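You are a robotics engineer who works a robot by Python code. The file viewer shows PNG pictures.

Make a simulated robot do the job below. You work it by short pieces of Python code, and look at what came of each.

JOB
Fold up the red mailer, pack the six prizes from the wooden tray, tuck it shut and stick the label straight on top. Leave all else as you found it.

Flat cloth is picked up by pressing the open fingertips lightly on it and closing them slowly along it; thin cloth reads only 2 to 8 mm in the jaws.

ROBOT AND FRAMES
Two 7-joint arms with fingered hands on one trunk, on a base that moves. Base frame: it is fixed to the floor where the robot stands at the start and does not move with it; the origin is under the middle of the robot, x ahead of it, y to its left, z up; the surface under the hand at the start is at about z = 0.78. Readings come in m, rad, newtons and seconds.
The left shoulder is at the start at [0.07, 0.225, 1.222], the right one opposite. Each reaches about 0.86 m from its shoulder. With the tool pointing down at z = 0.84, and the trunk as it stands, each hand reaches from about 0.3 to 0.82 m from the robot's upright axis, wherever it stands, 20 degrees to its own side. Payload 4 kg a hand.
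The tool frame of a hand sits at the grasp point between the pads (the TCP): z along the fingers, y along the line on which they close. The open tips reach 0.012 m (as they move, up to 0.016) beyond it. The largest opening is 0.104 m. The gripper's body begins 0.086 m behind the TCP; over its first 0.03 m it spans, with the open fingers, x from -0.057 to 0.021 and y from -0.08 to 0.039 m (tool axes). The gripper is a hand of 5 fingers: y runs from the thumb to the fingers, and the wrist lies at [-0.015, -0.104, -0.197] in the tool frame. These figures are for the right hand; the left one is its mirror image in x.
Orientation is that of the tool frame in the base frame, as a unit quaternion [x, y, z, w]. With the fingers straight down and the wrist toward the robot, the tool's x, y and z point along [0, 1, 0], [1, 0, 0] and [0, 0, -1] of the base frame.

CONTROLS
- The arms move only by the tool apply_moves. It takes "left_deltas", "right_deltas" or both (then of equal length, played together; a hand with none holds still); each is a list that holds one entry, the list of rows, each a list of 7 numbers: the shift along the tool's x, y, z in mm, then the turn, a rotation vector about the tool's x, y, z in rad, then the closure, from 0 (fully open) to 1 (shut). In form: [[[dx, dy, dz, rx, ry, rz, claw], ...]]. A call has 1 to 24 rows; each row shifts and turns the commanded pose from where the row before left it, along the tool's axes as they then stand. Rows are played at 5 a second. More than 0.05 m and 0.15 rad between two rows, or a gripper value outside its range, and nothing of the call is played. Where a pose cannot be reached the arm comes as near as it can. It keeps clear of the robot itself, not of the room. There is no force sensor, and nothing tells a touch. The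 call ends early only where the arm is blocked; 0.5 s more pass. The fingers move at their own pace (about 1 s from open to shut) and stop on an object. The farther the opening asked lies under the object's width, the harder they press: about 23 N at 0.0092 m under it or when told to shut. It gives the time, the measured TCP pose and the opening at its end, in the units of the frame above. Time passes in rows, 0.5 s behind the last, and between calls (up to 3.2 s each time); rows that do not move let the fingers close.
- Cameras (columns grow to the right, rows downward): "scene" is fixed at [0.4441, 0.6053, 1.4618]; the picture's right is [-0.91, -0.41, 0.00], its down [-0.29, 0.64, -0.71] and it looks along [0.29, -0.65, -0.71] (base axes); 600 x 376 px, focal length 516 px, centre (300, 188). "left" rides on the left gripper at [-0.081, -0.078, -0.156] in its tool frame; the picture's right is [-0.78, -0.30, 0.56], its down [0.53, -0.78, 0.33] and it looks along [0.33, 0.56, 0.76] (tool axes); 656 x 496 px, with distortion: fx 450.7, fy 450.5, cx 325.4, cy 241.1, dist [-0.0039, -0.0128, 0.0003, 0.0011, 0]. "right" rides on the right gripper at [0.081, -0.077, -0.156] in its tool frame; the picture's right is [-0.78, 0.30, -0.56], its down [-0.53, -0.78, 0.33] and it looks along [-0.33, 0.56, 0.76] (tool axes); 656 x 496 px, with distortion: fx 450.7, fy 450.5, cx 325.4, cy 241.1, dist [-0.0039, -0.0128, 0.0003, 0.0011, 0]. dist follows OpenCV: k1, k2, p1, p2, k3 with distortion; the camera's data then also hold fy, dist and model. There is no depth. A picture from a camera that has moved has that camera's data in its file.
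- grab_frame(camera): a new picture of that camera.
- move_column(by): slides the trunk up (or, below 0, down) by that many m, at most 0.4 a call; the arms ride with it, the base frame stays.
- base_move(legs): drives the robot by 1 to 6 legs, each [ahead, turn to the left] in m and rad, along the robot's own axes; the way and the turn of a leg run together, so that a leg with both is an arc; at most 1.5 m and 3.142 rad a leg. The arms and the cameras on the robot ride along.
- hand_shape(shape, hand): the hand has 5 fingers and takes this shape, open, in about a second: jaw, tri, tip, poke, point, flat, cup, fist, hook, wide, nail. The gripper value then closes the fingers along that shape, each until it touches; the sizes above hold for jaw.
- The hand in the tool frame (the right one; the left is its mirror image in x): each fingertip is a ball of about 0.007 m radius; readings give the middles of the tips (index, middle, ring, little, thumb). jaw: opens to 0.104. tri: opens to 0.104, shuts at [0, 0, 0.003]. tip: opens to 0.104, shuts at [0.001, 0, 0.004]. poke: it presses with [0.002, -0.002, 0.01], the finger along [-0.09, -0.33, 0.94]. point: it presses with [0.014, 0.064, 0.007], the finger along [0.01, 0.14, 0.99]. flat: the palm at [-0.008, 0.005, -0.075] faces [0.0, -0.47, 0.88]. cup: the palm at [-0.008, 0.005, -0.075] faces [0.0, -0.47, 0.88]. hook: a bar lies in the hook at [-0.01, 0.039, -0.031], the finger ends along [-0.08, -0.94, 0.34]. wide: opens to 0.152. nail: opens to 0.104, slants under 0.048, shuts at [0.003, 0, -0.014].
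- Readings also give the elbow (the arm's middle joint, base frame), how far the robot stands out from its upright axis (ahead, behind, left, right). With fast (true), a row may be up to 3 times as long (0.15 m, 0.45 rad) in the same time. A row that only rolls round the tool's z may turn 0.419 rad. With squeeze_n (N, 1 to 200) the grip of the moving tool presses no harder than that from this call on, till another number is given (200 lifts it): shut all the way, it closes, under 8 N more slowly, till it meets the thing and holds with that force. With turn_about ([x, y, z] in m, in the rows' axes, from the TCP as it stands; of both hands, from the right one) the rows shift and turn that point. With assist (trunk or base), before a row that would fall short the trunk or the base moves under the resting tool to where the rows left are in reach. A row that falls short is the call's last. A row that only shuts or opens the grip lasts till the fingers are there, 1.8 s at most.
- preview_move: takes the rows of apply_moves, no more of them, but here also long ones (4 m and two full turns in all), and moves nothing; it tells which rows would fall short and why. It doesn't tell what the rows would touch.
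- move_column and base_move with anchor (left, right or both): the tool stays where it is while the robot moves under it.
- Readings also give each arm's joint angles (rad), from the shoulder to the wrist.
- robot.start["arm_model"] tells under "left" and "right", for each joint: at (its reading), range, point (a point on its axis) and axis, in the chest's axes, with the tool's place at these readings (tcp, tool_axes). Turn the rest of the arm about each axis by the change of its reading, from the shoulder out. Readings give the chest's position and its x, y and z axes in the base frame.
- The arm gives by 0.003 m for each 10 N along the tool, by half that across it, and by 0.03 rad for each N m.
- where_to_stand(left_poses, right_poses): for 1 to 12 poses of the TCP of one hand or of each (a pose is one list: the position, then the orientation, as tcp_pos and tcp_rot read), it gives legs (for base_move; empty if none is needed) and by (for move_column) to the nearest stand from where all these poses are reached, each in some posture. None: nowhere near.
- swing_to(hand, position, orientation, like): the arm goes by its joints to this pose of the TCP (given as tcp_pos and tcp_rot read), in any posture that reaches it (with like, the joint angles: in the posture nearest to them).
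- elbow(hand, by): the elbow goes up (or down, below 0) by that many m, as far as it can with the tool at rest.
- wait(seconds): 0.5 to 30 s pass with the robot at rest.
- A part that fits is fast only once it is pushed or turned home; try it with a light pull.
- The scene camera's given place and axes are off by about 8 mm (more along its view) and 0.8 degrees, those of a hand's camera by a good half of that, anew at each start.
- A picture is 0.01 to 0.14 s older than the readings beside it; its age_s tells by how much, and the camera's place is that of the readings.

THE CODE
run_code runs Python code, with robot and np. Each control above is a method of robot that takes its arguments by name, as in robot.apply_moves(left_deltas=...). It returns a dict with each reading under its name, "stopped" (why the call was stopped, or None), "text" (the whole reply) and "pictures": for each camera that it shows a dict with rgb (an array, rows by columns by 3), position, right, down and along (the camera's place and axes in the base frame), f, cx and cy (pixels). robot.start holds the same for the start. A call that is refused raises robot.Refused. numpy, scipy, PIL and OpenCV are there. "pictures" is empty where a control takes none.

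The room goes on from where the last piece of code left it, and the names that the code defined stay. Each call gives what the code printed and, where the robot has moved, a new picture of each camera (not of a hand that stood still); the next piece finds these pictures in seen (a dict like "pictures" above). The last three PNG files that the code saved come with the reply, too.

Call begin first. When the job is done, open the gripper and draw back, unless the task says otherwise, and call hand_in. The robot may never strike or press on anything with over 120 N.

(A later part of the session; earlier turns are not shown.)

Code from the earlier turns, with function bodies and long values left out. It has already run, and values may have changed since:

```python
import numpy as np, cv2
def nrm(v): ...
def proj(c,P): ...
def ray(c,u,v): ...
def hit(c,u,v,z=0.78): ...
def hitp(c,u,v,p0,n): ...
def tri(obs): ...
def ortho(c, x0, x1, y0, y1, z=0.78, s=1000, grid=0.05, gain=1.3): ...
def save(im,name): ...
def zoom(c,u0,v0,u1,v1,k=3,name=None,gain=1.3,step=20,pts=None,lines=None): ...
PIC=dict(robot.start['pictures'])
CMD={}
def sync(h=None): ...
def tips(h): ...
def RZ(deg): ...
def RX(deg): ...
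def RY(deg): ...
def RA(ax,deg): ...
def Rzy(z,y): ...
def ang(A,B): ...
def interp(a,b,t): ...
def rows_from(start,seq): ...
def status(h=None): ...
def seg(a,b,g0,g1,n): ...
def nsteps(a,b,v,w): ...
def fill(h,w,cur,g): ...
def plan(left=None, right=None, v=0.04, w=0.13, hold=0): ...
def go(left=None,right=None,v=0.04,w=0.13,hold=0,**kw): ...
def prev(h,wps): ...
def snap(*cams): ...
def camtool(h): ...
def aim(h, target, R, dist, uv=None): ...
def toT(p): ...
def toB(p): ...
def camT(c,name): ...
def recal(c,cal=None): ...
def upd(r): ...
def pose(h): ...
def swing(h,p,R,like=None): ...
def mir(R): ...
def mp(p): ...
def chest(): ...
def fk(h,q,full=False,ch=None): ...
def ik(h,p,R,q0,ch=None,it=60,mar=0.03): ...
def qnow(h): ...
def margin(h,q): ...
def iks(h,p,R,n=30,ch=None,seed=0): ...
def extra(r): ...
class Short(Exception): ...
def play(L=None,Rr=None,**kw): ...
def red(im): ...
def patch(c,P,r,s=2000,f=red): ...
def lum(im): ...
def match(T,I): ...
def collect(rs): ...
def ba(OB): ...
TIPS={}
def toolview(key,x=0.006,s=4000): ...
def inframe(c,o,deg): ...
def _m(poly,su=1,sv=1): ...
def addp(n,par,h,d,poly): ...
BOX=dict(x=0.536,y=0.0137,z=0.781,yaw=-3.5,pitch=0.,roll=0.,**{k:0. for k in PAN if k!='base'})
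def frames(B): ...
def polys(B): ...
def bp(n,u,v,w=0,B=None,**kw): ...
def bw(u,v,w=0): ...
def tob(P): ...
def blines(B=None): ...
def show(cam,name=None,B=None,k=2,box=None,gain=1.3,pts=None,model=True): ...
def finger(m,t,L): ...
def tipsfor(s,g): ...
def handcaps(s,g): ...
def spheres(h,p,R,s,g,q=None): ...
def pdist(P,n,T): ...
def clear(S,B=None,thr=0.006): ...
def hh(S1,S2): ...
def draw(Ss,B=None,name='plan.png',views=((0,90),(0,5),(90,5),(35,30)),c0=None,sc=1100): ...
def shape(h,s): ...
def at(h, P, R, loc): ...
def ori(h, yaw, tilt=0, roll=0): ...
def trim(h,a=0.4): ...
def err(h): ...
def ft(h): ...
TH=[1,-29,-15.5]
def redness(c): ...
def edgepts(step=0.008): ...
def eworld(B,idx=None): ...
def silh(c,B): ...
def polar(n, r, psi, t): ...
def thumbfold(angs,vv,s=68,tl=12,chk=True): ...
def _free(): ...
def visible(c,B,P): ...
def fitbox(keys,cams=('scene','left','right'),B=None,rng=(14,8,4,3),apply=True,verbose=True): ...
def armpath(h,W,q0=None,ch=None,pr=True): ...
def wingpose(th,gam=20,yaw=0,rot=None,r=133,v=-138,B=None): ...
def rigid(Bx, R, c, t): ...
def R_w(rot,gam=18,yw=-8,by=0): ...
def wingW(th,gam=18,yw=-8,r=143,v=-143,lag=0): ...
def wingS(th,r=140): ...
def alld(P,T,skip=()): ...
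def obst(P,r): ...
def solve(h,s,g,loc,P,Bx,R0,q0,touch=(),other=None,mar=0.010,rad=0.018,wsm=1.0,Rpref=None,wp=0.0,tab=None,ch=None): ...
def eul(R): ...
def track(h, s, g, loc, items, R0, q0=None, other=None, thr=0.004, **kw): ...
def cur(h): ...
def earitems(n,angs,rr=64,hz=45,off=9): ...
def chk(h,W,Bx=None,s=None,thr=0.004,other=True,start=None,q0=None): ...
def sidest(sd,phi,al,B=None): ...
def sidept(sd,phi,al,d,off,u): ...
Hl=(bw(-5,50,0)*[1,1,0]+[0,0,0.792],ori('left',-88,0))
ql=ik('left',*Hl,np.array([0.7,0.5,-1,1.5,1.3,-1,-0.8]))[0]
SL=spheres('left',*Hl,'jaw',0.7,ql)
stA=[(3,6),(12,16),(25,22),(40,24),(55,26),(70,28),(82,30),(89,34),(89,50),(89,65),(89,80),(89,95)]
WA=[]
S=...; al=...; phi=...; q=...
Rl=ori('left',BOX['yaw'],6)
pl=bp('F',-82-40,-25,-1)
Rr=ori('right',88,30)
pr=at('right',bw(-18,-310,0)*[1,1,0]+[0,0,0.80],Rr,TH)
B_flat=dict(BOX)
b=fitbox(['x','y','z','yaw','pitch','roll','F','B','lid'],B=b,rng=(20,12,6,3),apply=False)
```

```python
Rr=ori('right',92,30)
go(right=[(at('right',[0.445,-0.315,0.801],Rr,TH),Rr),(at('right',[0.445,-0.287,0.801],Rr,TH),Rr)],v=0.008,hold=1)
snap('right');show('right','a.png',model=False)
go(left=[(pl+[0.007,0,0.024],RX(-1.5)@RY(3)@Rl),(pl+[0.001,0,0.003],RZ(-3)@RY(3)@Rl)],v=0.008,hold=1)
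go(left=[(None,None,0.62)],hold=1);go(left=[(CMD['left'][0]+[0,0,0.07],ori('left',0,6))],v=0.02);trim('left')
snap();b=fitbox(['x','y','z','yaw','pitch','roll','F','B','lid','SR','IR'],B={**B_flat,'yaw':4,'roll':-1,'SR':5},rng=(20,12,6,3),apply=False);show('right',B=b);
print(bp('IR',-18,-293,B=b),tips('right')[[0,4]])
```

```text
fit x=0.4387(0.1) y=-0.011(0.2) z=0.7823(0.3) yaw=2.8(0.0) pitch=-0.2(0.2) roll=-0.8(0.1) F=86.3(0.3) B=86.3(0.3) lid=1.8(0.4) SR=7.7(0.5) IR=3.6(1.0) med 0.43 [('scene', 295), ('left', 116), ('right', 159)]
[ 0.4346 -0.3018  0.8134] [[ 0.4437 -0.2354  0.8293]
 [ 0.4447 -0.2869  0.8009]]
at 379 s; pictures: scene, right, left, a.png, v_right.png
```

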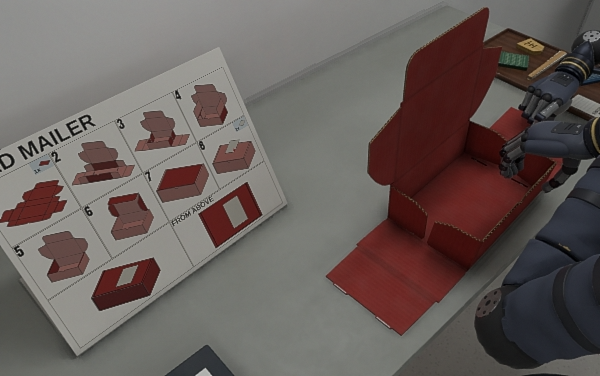

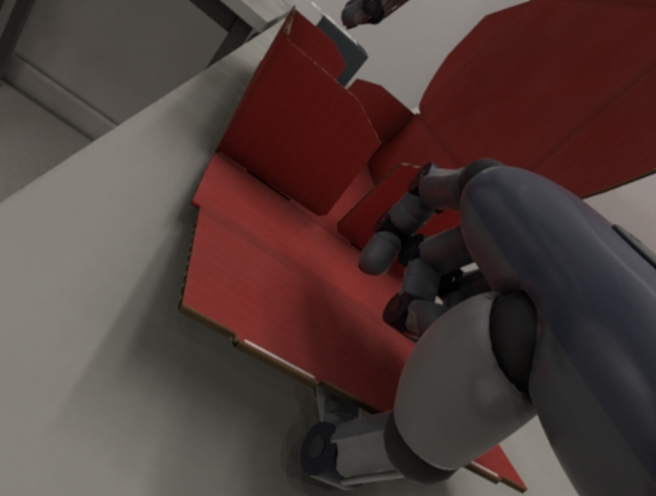

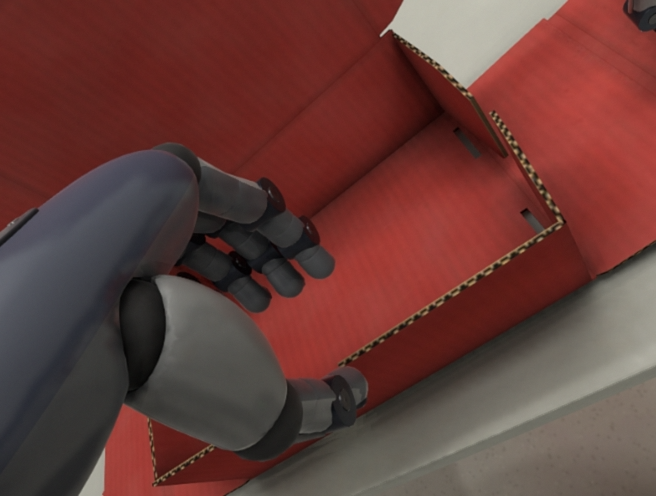

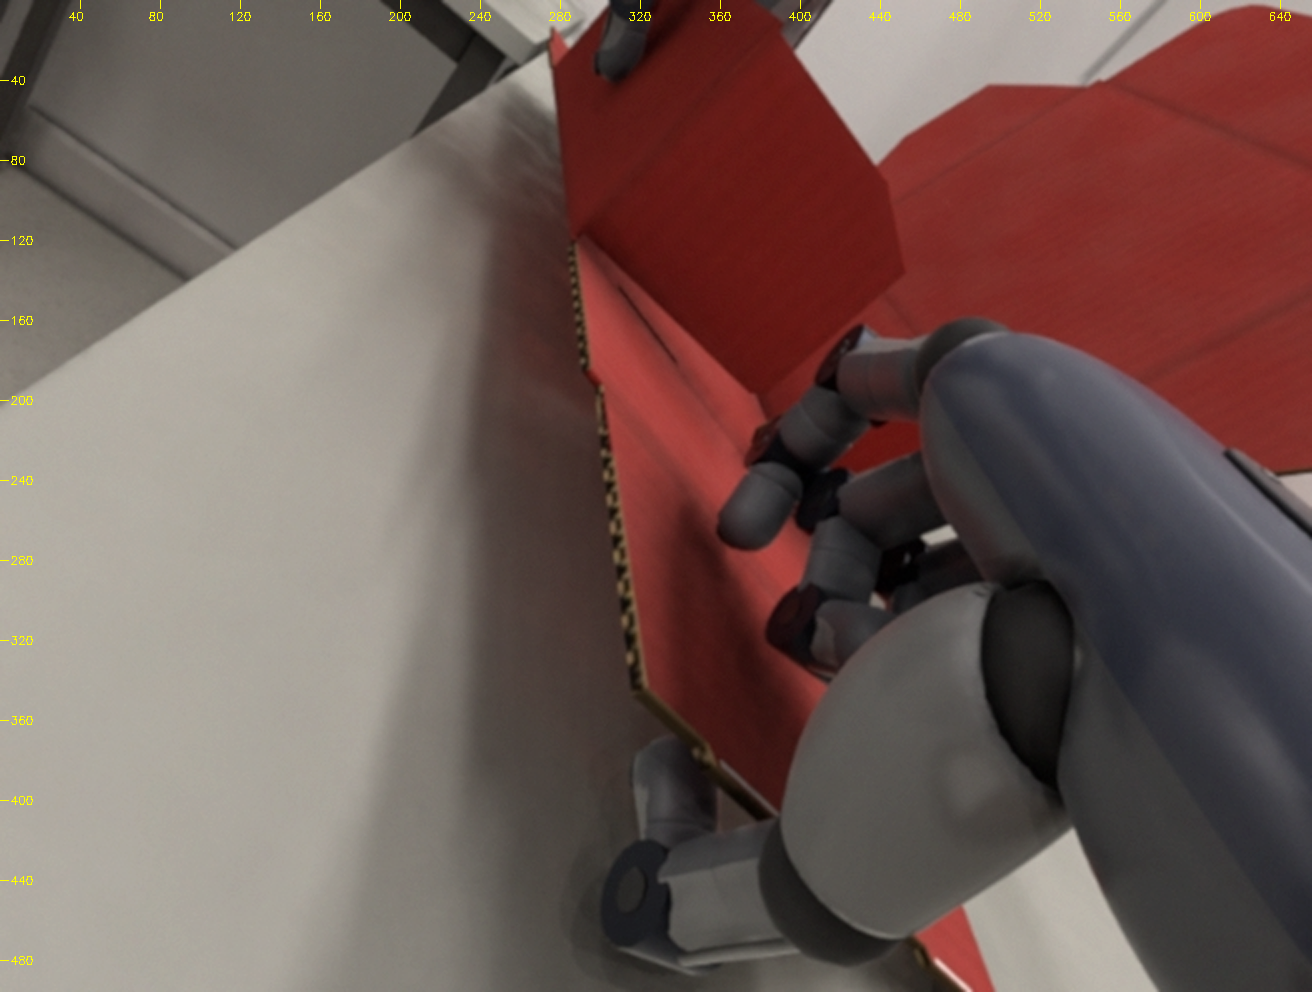

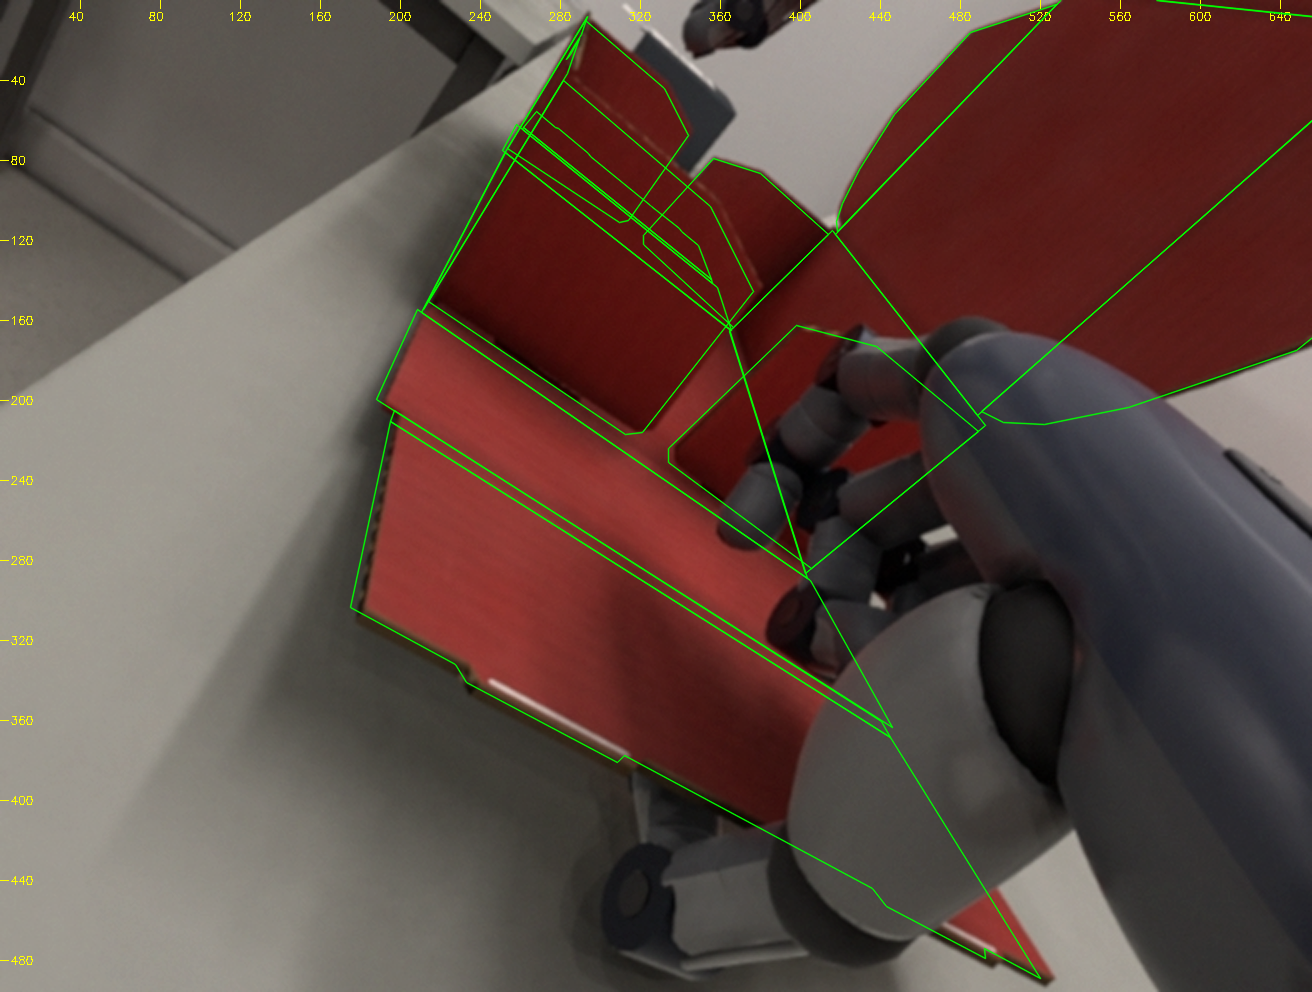

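```python
BOX.update({**b,'pitch':0,'roll':0,'z':0.781,'SR':8,'rR':2,'IR':2})
Rl=ori('left',-88+BOX['yaw'],0);ph=bw(-8,58,0)*[1,1,0]
A=[(ph+[-0.03,0,0.90],ori('left',-45,3),0.7),(ph+[0,0,0.89],Rl),(ph+[0,0,0.80],)]
chk('left',A);go(left=A,v=0.025);trim('left');go(left=[(ph+[0,0,0.789],)],v=0.005,hold=1);status('left')
snap();fitbox(['x','y','yaw','F','B','lid','SR','IR']);print(tob(tips('right')[4]))
def thumbW(sd,st,d=66,u=-10):
    h='right' if sd=='R' else 'left';sg=1 if sd=='R' else -1;W=[]
    for phi,al in st:
        R=ori(h,sg*88+BOX['yaw'],np.interp(phi+al,[10,40,120,175],[30,24,22,16]));W.append((at(h,sidept(sd,phi,al,d,9.5,u),R,TH),R))
    return W
W=thumbW('R',[(10,6),(16,12),(25,17),(35,20),(45,22),(55,24),(65,25),(75,26)])
go(right=W,v=0.012,hold=1);status('right')
snap();fitbox(['x','y','yaw','F','B','SR','rR','IR'],B=sidest('R',75,26),rng=(20,12,6,3));show('right');show('left');
```

```text
chk left margin 0.14 ikerr 0.000 {}
left p=[0.4288 0.0449 0.7952] gap=0.0325 q=[ 0.74  0.65 -1.21  1.77  1.24 -0.94 -0.58] err(mm)=[ 1.  -1.7  6.2] ang=0.004
fit x=0.4402(0.1) y=-0.0082(0.3) yaw=2.6(0.1) F=84.8(0.2) B=88.2(0.3) lid=-0.0(0.4) SR=12.7(1.7) IR=-5.1(3.8) med 0.69 [('scene', 278), ('left', 32), ('right', 126)]
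[  -8.4565 -276.9917   20.7312]
right p=[ 0.4377 -0.1184  0.9321] gap=0.0434 q=[ 0.42  0.69 -0.44  1.85  1.7  -1.31 -1.02] err(mm)=[0.2 1.2 1.1] ang=0.008
fit x=0.4397(0.2) y=-0.0119(0.2) yaw=3.0(0.1) F=85.1(0.2) B=86.8(0.1) SR=79.5(0.8) rR=12.4(8.1) IR=8.2(8.2) med 0.76 [('scene', 281), ('left', 3), ('right', 134)]
at 389 s; pictures: scene, right, left, v_right.png, v_left.png
```

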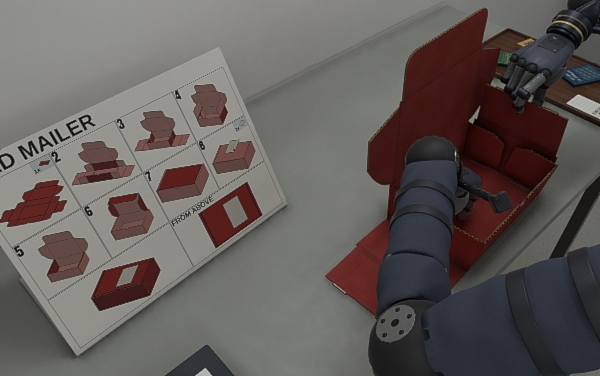

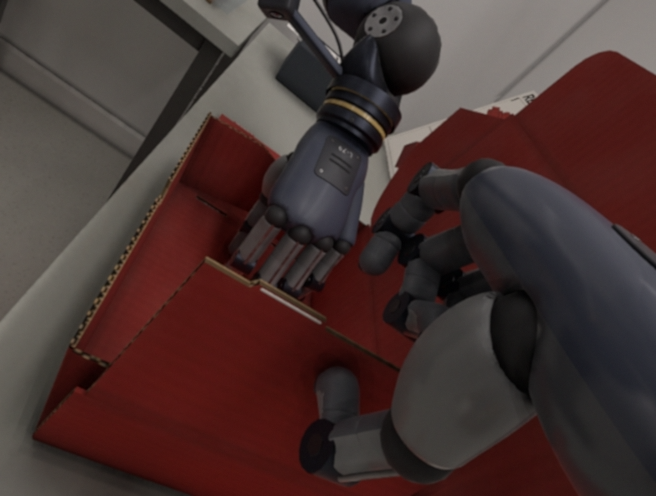

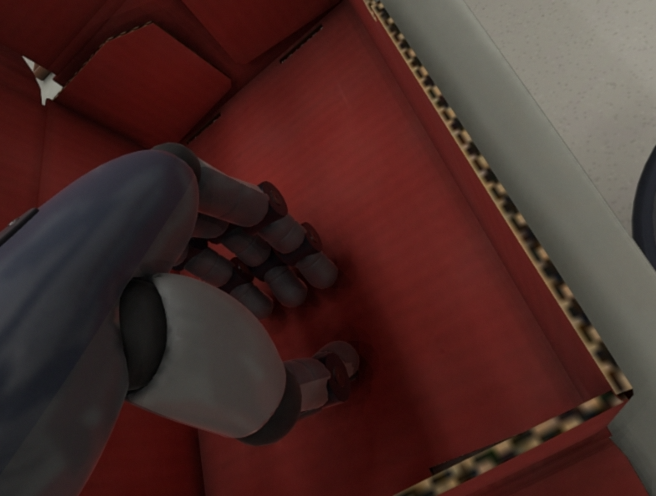

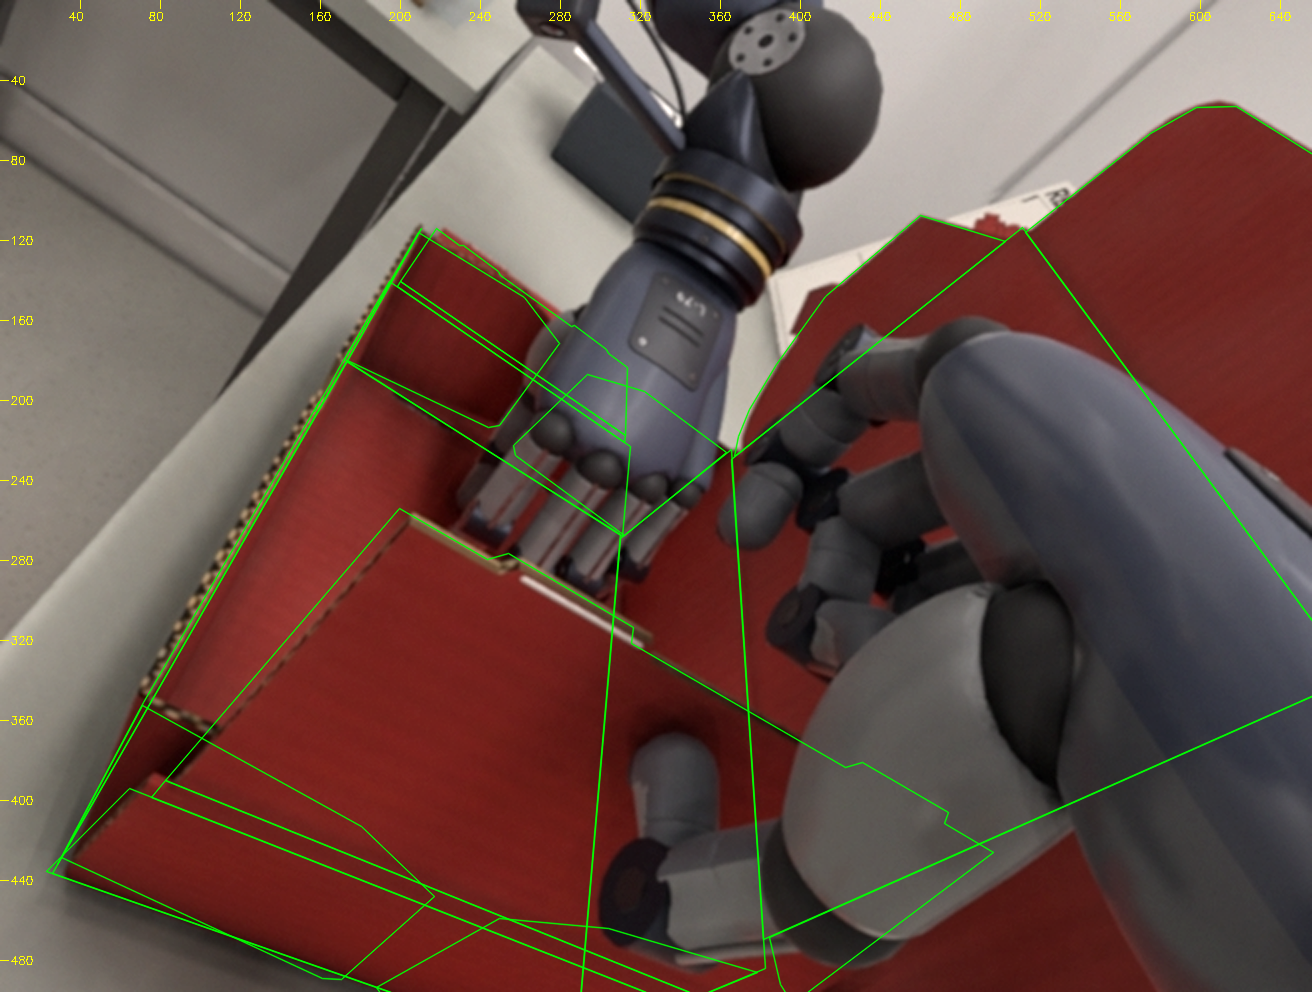

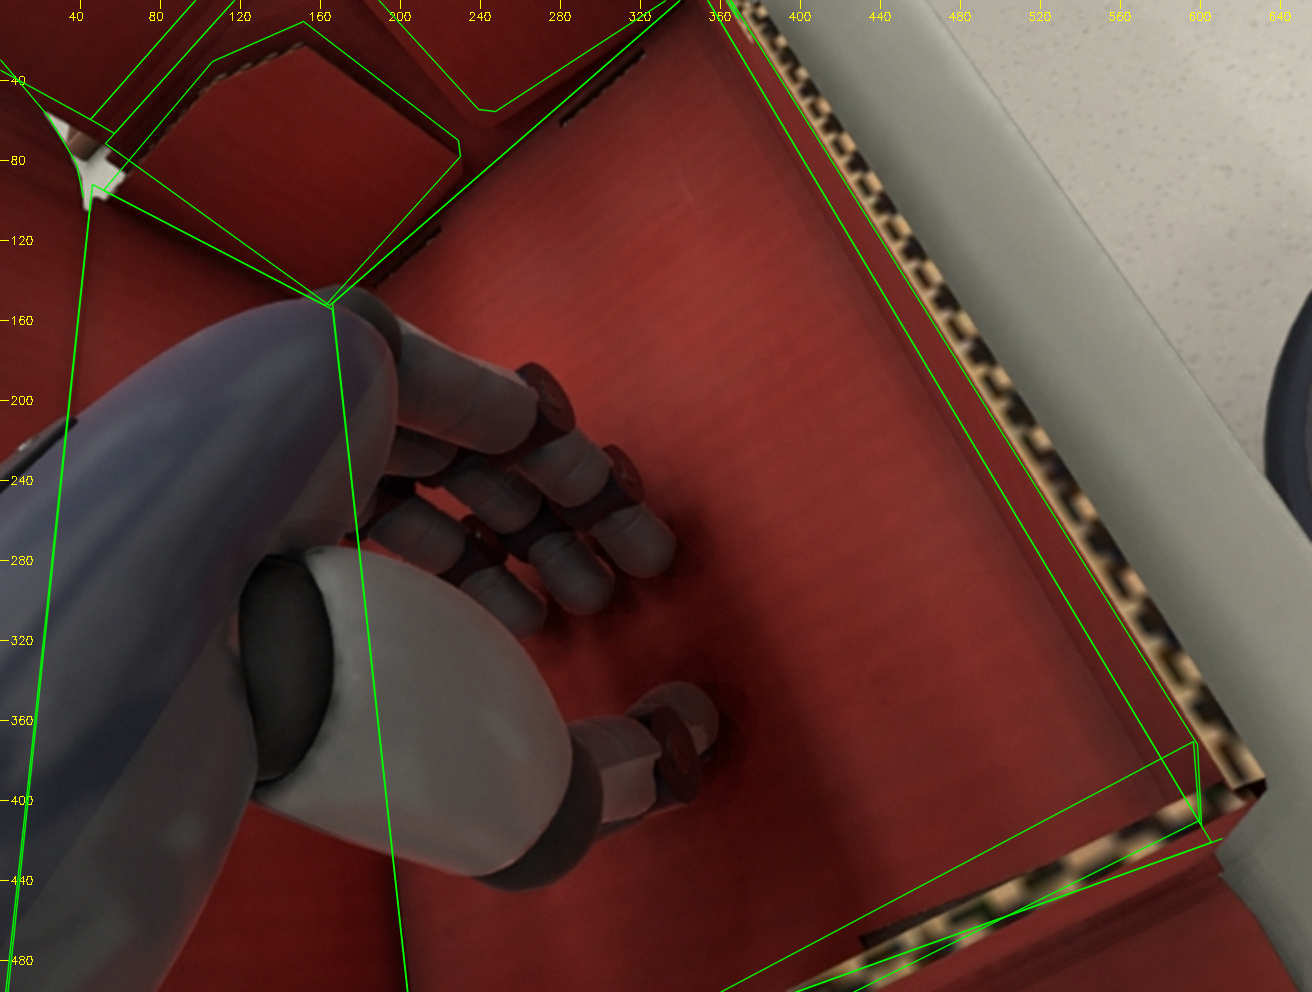

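```python
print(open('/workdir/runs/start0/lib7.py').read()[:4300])
import inspect
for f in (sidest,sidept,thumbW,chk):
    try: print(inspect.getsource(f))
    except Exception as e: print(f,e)
snap('scene','left','right'); status(); print(BOX)
save(np.hstack([PIC['left']['rgb'],PIC['right']['rgb']]),'lr.png'); zoom(PIC['scene'],100,60,500,376,3,'sc.png')
```

```text
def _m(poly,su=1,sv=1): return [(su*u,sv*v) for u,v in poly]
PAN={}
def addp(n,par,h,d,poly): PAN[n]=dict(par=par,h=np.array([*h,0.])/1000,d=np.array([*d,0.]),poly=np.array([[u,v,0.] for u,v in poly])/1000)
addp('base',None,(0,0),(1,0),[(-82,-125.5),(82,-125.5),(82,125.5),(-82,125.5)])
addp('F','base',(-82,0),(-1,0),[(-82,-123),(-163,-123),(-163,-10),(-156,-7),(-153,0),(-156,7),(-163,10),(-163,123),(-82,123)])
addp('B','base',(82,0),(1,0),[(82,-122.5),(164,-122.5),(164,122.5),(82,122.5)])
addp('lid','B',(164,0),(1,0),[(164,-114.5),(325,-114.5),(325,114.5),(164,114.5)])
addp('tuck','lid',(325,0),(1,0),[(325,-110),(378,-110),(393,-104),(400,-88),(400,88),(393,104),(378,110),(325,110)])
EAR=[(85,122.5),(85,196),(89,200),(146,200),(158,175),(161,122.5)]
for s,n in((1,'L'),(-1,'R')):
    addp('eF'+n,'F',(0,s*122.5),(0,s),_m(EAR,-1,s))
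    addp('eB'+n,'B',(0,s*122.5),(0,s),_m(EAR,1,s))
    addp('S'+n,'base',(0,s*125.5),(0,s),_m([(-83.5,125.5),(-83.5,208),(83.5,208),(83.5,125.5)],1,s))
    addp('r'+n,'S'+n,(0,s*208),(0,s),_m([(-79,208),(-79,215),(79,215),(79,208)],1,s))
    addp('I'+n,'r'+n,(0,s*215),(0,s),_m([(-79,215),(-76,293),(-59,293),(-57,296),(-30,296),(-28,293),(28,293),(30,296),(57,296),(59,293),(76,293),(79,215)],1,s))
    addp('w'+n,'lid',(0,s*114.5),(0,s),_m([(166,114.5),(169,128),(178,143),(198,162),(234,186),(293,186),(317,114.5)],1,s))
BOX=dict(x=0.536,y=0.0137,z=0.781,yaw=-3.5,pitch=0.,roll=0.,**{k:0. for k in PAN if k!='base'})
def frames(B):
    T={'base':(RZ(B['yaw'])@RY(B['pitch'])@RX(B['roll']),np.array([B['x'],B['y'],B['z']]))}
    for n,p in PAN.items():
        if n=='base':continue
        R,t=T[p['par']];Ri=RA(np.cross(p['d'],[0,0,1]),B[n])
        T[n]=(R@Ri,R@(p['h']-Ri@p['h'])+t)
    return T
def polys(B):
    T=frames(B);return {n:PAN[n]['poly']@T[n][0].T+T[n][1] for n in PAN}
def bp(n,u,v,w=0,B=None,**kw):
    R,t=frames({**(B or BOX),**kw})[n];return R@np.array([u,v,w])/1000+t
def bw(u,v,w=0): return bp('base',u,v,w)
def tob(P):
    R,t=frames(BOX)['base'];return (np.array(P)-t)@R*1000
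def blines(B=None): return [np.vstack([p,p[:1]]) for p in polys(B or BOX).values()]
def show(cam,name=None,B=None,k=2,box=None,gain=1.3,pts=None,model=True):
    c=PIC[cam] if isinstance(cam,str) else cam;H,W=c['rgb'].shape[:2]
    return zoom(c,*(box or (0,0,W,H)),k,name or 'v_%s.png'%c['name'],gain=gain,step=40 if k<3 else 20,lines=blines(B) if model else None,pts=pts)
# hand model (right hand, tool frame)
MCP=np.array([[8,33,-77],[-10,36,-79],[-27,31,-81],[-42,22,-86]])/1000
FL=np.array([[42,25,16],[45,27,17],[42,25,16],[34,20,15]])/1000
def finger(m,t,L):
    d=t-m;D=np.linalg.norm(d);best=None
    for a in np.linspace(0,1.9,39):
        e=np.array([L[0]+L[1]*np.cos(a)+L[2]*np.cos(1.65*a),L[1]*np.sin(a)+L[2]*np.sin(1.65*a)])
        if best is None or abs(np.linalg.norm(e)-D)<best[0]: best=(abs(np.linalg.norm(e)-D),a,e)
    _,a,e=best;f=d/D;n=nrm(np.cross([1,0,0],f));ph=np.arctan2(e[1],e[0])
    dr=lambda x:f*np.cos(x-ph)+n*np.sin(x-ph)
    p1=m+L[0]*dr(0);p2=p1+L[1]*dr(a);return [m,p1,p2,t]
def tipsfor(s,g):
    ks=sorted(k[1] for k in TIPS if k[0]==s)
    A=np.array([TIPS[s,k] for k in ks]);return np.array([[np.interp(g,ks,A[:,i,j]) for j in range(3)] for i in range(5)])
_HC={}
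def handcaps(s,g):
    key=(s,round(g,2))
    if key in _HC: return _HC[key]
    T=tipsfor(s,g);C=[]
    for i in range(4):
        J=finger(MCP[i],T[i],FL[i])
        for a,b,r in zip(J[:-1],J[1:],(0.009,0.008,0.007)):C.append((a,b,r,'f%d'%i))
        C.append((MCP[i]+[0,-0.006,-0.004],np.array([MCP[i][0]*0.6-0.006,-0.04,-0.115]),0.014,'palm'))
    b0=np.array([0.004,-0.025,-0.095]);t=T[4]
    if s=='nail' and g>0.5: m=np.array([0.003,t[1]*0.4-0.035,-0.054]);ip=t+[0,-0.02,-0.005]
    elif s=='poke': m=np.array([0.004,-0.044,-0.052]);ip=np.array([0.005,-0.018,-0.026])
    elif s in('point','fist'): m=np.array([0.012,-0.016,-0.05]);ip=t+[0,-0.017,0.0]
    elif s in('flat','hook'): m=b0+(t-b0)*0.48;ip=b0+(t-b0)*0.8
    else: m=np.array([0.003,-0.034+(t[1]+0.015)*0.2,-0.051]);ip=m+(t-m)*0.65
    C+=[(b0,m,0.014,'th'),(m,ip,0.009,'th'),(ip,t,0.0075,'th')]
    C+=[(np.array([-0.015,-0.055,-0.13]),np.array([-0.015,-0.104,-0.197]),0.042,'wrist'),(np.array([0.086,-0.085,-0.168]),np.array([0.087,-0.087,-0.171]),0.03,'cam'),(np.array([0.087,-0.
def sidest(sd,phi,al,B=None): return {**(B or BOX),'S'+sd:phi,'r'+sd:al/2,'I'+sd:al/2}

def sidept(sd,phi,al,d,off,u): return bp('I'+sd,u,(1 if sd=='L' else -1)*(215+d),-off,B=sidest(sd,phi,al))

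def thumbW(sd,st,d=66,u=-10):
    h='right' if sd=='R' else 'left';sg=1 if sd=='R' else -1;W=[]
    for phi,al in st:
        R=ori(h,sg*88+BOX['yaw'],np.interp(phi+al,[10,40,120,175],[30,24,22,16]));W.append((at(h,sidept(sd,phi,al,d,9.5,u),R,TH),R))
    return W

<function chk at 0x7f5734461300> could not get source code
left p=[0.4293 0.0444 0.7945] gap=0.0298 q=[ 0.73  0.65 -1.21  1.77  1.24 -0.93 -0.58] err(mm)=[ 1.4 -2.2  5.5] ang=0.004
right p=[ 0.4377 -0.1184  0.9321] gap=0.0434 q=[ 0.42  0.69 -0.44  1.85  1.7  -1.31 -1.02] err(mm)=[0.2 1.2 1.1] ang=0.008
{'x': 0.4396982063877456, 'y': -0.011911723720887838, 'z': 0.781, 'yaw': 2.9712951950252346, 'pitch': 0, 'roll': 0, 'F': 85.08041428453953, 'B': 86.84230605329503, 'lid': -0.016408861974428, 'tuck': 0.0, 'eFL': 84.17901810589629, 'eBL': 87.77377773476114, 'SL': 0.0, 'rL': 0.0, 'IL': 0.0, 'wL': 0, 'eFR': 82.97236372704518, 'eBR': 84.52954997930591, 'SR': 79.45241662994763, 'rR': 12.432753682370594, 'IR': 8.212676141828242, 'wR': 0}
at 389 s; pictures: lr.png, sc.png
```

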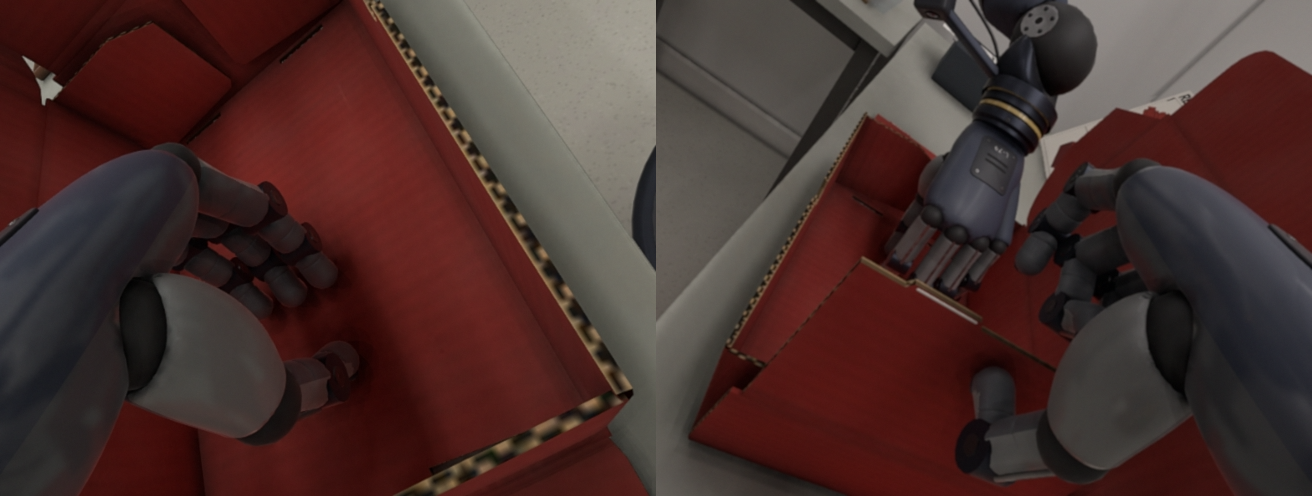

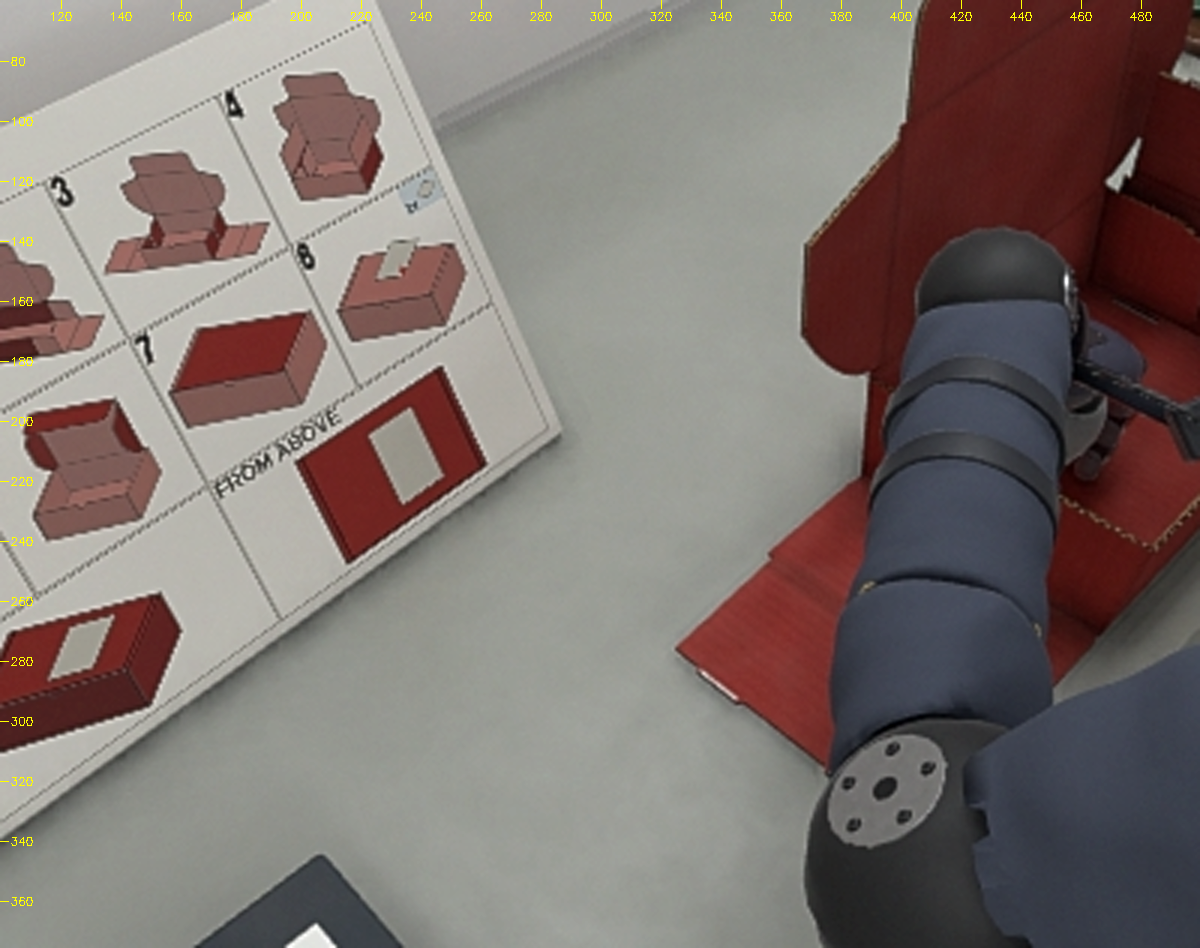

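```python
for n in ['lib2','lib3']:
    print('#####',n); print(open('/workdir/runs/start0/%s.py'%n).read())
print(sorted(TIPS.keys()))
for k in sorted(TIPS.keys()): print(k,np.round(TIPS[k]*1000).astype(int).tolist())
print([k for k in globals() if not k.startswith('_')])
```

```text
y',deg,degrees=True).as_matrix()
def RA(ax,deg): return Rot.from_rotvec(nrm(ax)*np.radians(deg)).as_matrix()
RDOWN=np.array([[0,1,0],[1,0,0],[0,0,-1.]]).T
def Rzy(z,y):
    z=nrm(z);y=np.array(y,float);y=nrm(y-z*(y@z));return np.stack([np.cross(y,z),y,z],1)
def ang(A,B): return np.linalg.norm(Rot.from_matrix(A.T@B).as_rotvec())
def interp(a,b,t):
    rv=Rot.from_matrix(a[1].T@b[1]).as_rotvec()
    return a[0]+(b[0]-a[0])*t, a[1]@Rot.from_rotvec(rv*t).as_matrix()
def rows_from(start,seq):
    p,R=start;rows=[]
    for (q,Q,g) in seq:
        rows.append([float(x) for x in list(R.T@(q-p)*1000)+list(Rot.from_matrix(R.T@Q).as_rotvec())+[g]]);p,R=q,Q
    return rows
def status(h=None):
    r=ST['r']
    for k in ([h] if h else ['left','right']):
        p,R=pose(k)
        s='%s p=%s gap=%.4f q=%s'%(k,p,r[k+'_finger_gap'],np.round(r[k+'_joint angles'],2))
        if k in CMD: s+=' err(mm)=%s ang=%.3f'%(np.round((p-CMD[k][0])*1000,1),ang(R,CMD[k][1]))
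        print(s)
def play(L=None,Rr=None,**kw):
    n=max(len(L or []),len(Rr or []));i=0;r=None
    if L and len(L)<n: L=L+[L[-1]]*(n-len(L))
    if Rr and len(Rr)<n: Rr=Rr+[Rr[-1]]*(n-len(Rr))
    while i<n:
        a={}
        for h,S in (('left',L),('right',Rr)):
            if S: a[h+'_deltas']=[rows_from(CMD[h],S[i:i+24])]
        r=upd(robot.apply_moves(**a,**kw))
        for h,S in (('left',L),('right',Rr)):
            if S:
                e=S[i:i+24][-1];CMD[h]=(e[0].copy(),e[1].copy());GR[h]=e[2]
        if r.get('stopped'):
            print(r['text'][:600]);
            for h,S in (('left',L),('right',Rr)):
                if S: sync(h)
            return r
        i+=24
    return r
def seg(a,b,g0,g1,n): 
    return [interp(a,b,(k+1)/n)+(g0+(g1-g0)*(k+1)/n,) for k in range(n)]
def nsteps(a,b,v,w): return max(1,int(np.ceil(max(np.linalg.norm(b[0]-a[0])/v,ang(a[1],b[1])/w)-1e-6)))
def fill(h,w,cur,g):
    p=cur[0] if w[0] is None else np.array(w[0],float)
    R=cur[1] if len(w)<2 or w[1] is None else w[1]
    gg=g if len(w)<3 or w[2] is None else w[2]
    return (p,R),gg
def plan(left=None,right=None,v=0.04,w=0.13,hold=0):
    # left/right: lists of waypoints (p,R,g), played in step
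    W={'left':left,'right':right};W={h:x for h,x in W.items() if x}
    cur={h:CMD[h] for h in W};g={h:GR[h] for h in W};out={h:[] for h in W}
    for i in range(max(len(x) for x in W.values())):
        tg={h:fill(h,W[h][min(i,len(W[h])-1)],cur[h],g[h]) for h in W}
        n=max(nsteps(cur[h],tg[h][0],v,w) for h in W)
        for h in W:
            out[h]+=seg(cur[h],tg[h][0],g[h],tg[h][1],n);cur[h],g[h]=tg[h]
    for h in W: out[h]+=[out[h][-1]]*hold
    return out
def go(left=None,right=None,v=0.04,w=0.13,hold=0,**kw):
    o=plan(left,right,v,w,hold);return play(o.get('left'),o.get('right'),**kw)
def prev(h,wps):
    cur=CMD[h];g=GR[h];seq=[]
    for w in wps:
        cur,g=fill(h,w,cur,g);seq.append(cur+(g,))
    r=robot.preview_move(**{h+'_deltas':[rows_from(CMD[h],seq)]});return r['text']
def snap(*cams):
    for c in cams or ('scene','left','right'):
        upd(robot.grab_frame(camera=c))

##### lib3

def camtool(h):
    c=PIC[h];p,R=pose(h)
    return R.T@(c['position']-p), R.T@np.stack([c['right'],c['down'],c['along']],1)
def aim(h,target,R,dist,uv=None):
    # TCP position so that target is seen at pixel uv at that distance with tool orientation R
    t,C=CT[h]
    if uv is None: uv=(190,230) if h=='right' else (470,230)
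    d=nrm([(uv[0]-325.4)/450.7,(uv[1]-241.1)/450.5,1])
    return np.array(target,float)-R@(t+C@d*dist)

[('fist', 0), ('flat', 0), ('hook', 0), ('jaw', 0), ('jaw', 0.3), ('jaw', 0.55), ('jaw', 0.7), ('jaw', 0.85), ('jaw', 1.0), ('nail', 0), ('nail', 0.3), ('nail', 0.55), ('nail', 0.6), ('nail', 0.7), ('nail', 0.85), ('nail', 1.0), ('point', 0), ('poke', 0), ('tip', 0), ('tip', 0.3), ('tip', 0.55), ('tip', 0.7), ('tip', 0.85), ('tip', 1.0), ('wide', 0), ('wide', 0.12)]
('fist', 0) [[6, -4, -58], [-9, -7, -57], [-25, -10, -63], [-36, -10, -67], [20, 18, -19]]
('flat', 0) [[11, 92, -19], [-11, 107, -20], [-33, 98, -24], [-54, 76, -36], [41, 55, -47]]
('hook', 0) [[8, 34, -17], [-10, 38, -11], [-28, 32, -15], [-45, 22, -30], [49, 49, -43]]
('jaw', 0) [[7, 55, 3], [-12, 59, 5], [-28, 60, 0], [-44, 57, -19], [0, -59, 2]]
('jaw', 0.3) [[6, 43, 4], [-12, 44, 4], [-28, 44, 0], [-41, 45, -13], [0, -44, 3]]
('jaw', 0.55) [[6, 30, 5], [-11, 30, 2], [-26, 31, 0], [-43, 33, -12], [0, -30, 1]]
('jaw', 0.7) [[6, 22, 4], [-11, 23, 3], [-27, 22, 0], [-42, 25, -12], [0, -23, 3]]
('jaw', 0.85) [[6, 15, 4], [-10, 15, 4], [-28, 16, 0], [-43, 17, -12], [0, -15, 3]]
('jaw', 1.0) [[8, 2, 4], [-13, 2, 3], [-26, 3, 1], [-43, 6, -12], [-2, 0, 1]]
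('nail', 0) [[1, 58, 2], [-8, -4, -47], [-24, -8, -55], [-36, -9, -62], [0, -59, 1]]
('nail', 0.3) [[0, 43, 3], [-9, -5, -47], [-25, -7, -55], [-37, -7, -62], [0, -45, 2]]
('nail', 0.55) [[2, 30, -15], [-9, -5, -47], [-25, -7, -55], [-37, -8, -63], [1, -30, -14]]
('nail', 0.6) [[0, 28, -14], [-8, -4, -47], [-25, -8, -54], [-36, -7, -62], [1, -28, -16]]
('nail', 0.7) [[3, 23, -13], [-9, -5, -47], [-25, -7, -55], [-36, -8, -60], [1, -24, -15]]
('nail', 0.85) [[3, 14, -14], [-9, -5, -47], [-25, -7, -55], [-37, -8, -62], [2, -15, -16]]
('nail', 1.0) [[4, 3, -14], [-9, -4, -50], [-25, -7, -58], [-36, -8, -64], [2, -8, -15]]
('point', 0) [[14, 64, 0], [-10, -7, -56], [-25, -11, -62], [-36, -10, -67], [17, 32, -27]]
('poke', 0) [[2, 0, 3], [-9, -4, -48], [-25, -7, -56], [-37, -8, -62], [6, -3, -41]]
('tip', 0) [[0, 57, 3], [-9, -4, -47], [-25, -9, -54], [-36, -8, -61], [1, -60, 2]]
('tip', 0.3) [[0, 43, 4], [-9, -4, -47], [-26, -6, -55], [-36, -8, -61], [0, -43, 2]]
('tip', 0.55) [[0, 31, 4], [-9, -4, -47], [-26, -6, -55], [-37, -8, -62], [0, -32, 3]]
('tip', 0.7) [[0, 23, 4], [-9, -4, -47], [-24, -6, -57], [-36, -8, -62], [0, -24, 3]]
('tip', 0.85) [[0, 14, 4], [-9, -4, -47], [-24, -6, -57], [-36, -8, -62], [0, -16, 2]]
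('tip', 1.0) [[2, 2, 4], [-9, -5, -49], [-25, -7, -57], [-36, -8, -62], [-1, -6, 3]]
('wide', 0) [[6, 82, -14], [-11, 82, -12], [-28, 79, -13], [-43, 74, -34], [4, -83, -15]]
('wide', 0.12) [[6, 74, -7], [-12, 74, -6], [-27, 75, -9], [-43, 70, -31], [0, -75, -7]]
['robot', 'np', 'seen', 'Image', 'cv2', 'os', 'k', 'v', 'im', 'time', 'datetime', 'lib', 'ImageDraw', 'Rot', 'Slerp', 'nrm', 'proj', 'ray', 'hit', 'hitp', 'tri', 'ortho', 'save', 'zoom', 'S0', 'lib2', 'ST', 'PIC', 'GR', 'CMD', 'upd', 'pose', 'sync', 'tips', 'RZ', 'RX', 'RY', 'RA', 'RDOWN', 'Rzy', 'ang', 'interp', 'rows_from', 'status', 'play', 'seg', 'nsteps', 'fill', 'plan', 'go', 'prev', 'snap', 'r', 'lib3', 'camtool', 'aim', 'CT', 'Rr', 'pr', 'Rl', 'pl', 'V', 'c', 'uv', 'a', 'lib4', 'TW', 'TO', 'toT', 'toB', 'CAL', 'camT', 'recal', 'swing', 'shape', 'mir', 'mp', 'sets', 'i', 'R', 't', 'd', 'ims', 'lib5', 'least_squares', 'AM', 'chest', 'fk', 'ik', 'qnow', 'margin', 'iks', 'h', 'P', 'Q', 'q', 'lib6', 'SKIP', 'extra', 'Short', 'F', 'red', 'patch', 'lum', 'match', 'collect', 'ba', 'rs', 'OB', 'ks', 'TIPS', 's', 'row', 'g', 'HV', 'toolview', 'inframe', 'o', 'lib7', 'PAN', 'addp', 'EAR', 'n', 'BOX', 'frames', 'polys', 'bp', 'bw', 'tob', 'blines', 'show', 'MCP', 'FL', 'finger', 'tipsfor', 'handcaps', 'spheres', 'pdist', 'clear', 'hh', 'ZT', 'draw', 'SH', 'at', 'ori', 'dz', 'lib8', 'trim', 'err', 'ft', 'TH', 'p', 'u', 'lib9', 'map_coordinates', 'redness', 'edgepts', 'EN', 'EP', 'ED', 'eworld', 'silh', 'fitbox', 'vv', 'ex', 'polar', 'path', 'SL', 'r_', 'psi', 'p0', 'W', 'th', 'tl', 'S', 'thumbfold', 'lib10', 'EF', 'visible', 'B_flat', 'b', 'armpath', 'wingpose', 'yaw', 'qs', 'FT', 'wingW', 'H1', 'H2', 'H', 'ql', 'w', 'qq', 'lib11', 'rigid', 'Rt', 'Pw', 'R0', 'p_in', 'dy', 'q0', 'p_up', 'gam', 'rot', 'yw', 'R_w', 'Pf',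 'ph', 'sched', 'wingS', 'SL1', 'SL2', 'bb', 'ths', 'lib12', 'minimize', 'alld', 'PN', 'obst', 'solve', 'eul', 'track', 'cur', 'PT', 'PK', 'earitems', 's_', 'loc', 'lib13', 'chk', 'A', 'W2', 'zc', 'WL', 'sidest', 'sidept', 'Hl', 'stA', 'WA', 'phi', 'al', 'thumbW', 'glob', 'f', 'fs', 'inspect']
at 389 s; pictures: none, as the robot has not moved
```

```python
def lr(name='lr.png',gain=1.4):
    save(np.clip(np.hstack([PIC['left']['rgb'],PIC['right']['rgb']])*gain,0,255).astype(np.uint8),name)
def lrm(name='lrm.png',B=None,gain=1.5,k=1.5):
    ims=[]
    for h in ('left','right'):
        c=PIC[h];ims.append(zoom(c,0,0,656,496,k,None,gain=gain,step=40,lines=blines(B)))
    save(np.hstack(ims),name)
go(right=thumbW('R',[(82,30),(89,34),(89,50)]),v=0.012)
snap();status()
BOX.update(SR=88,rR=25,IR=23)
fitbox(['x','y','yaw','SR','rR','IR'])
lrm(); print(hh(cur('left'),cur('right')))
```

```text
left p=[0.4292 0.0445 0.7945] gap=0.0300 q=[ 0.73  0.65 -1.21  1.77  1.24 -0.93 -0.58] err(mm)=[ 1.3 -2.1  5.5] ang=0.005
right p=[ 0.4337 -0.06    0.9157] gap=0.0445 q=[ 0.47  0.57 -0.57  1.86  1.54 -1.27 -0.91] err(mm)=[-0.6  0.2  0. ] ang=0.001
fit x=0.438(0.1) y=-0.008(0.2) yaw=2.9(0.1) SR=93.6(1.3) rR=18.7(8.7) IR=23.1(8.2) med 0.56 [('scene', 285), ('left', 14), ('right', 73)]
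(61, 'palm', 'f0')
at 391 s; pictures: scene, right, lrm.png
```

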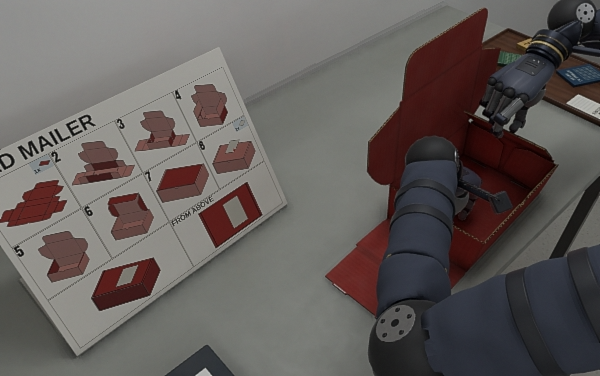

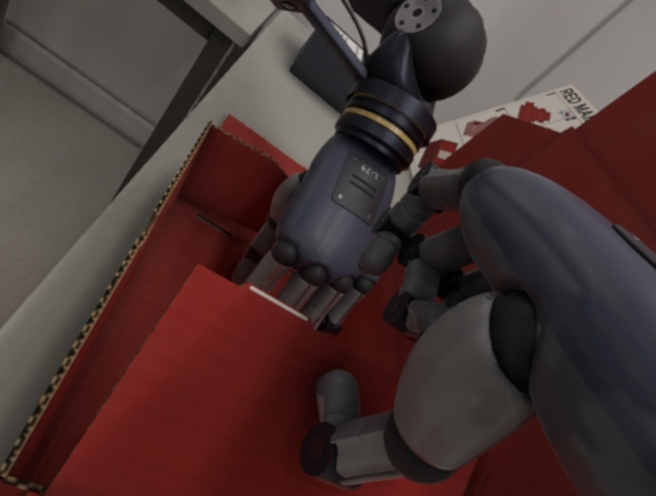

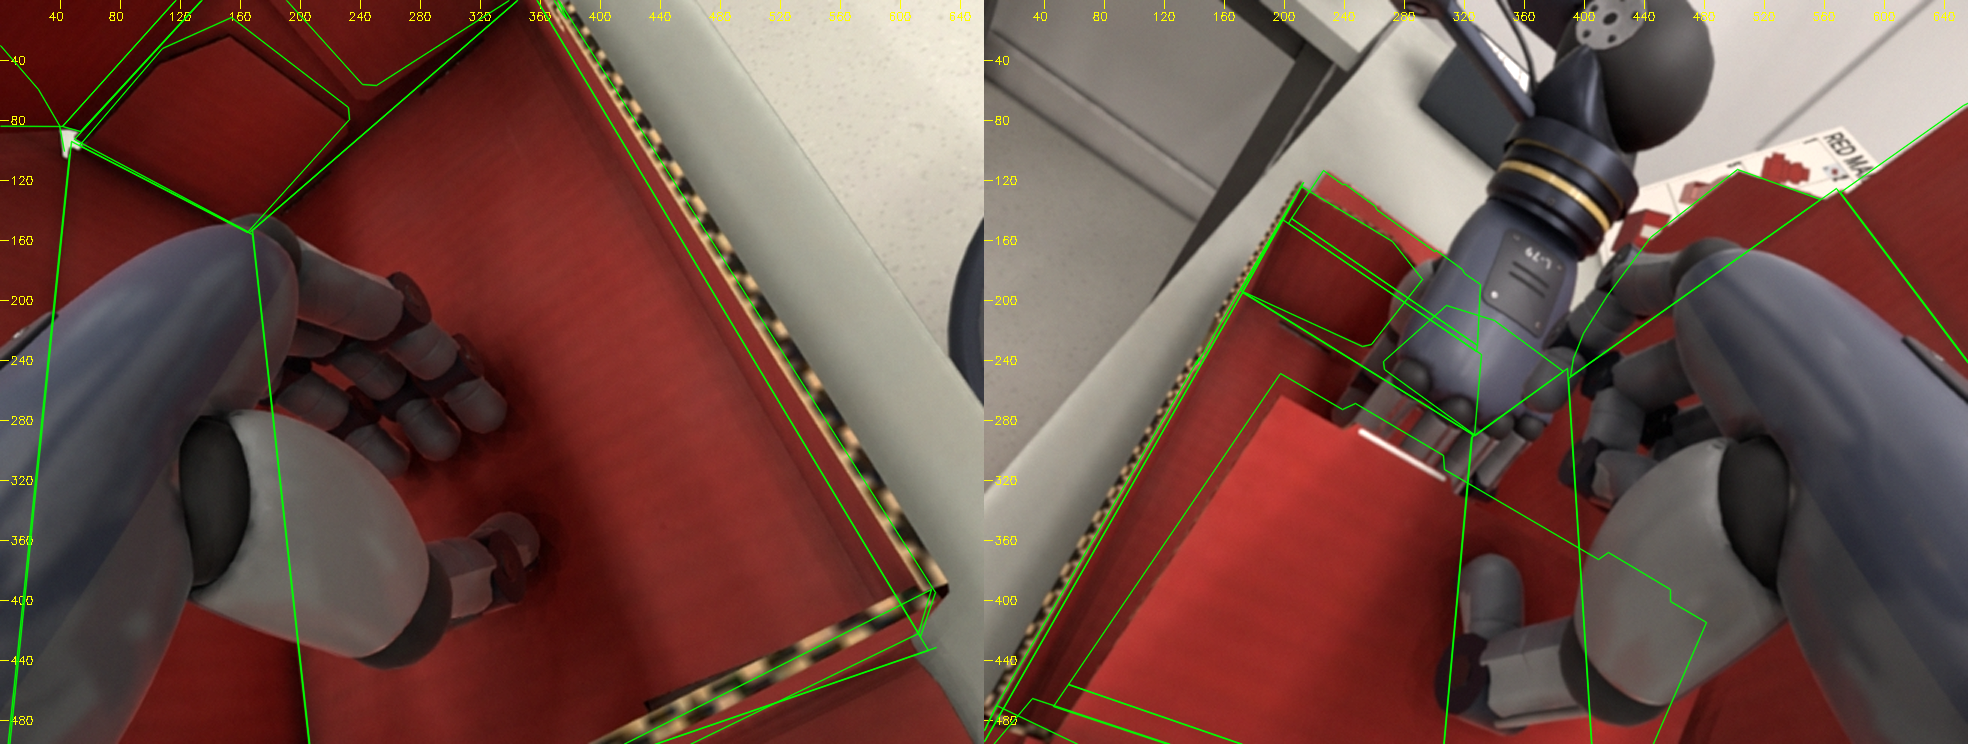

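```python
BOX.update(SR=90,rR=26,IR=26)
fitbox(['x','y','yaw','F','B','lid','rR','IR'])
lrm(); zoom(PIC['scene'],380,40,600,260,5,'sc.png',gain=1.8,lines=blines())
zoom(PIC['scene'],380,40,600,260,5,'sc2.png',gain=2.2);
```

```text
fit x=0.4387(0.2) y=-0.008(0.2) yaw=2.7(0.1) F=84.1(0.2) B=86.3(0.4) lid=1.4(0.6) rR=9.2(26.2) IR=39.7(27.9) med 0.5 [('scene', 284), ('left', 15), ('right', 56)]
at 391 s; pictures: lrm.png, sc.png, sc2.png
```

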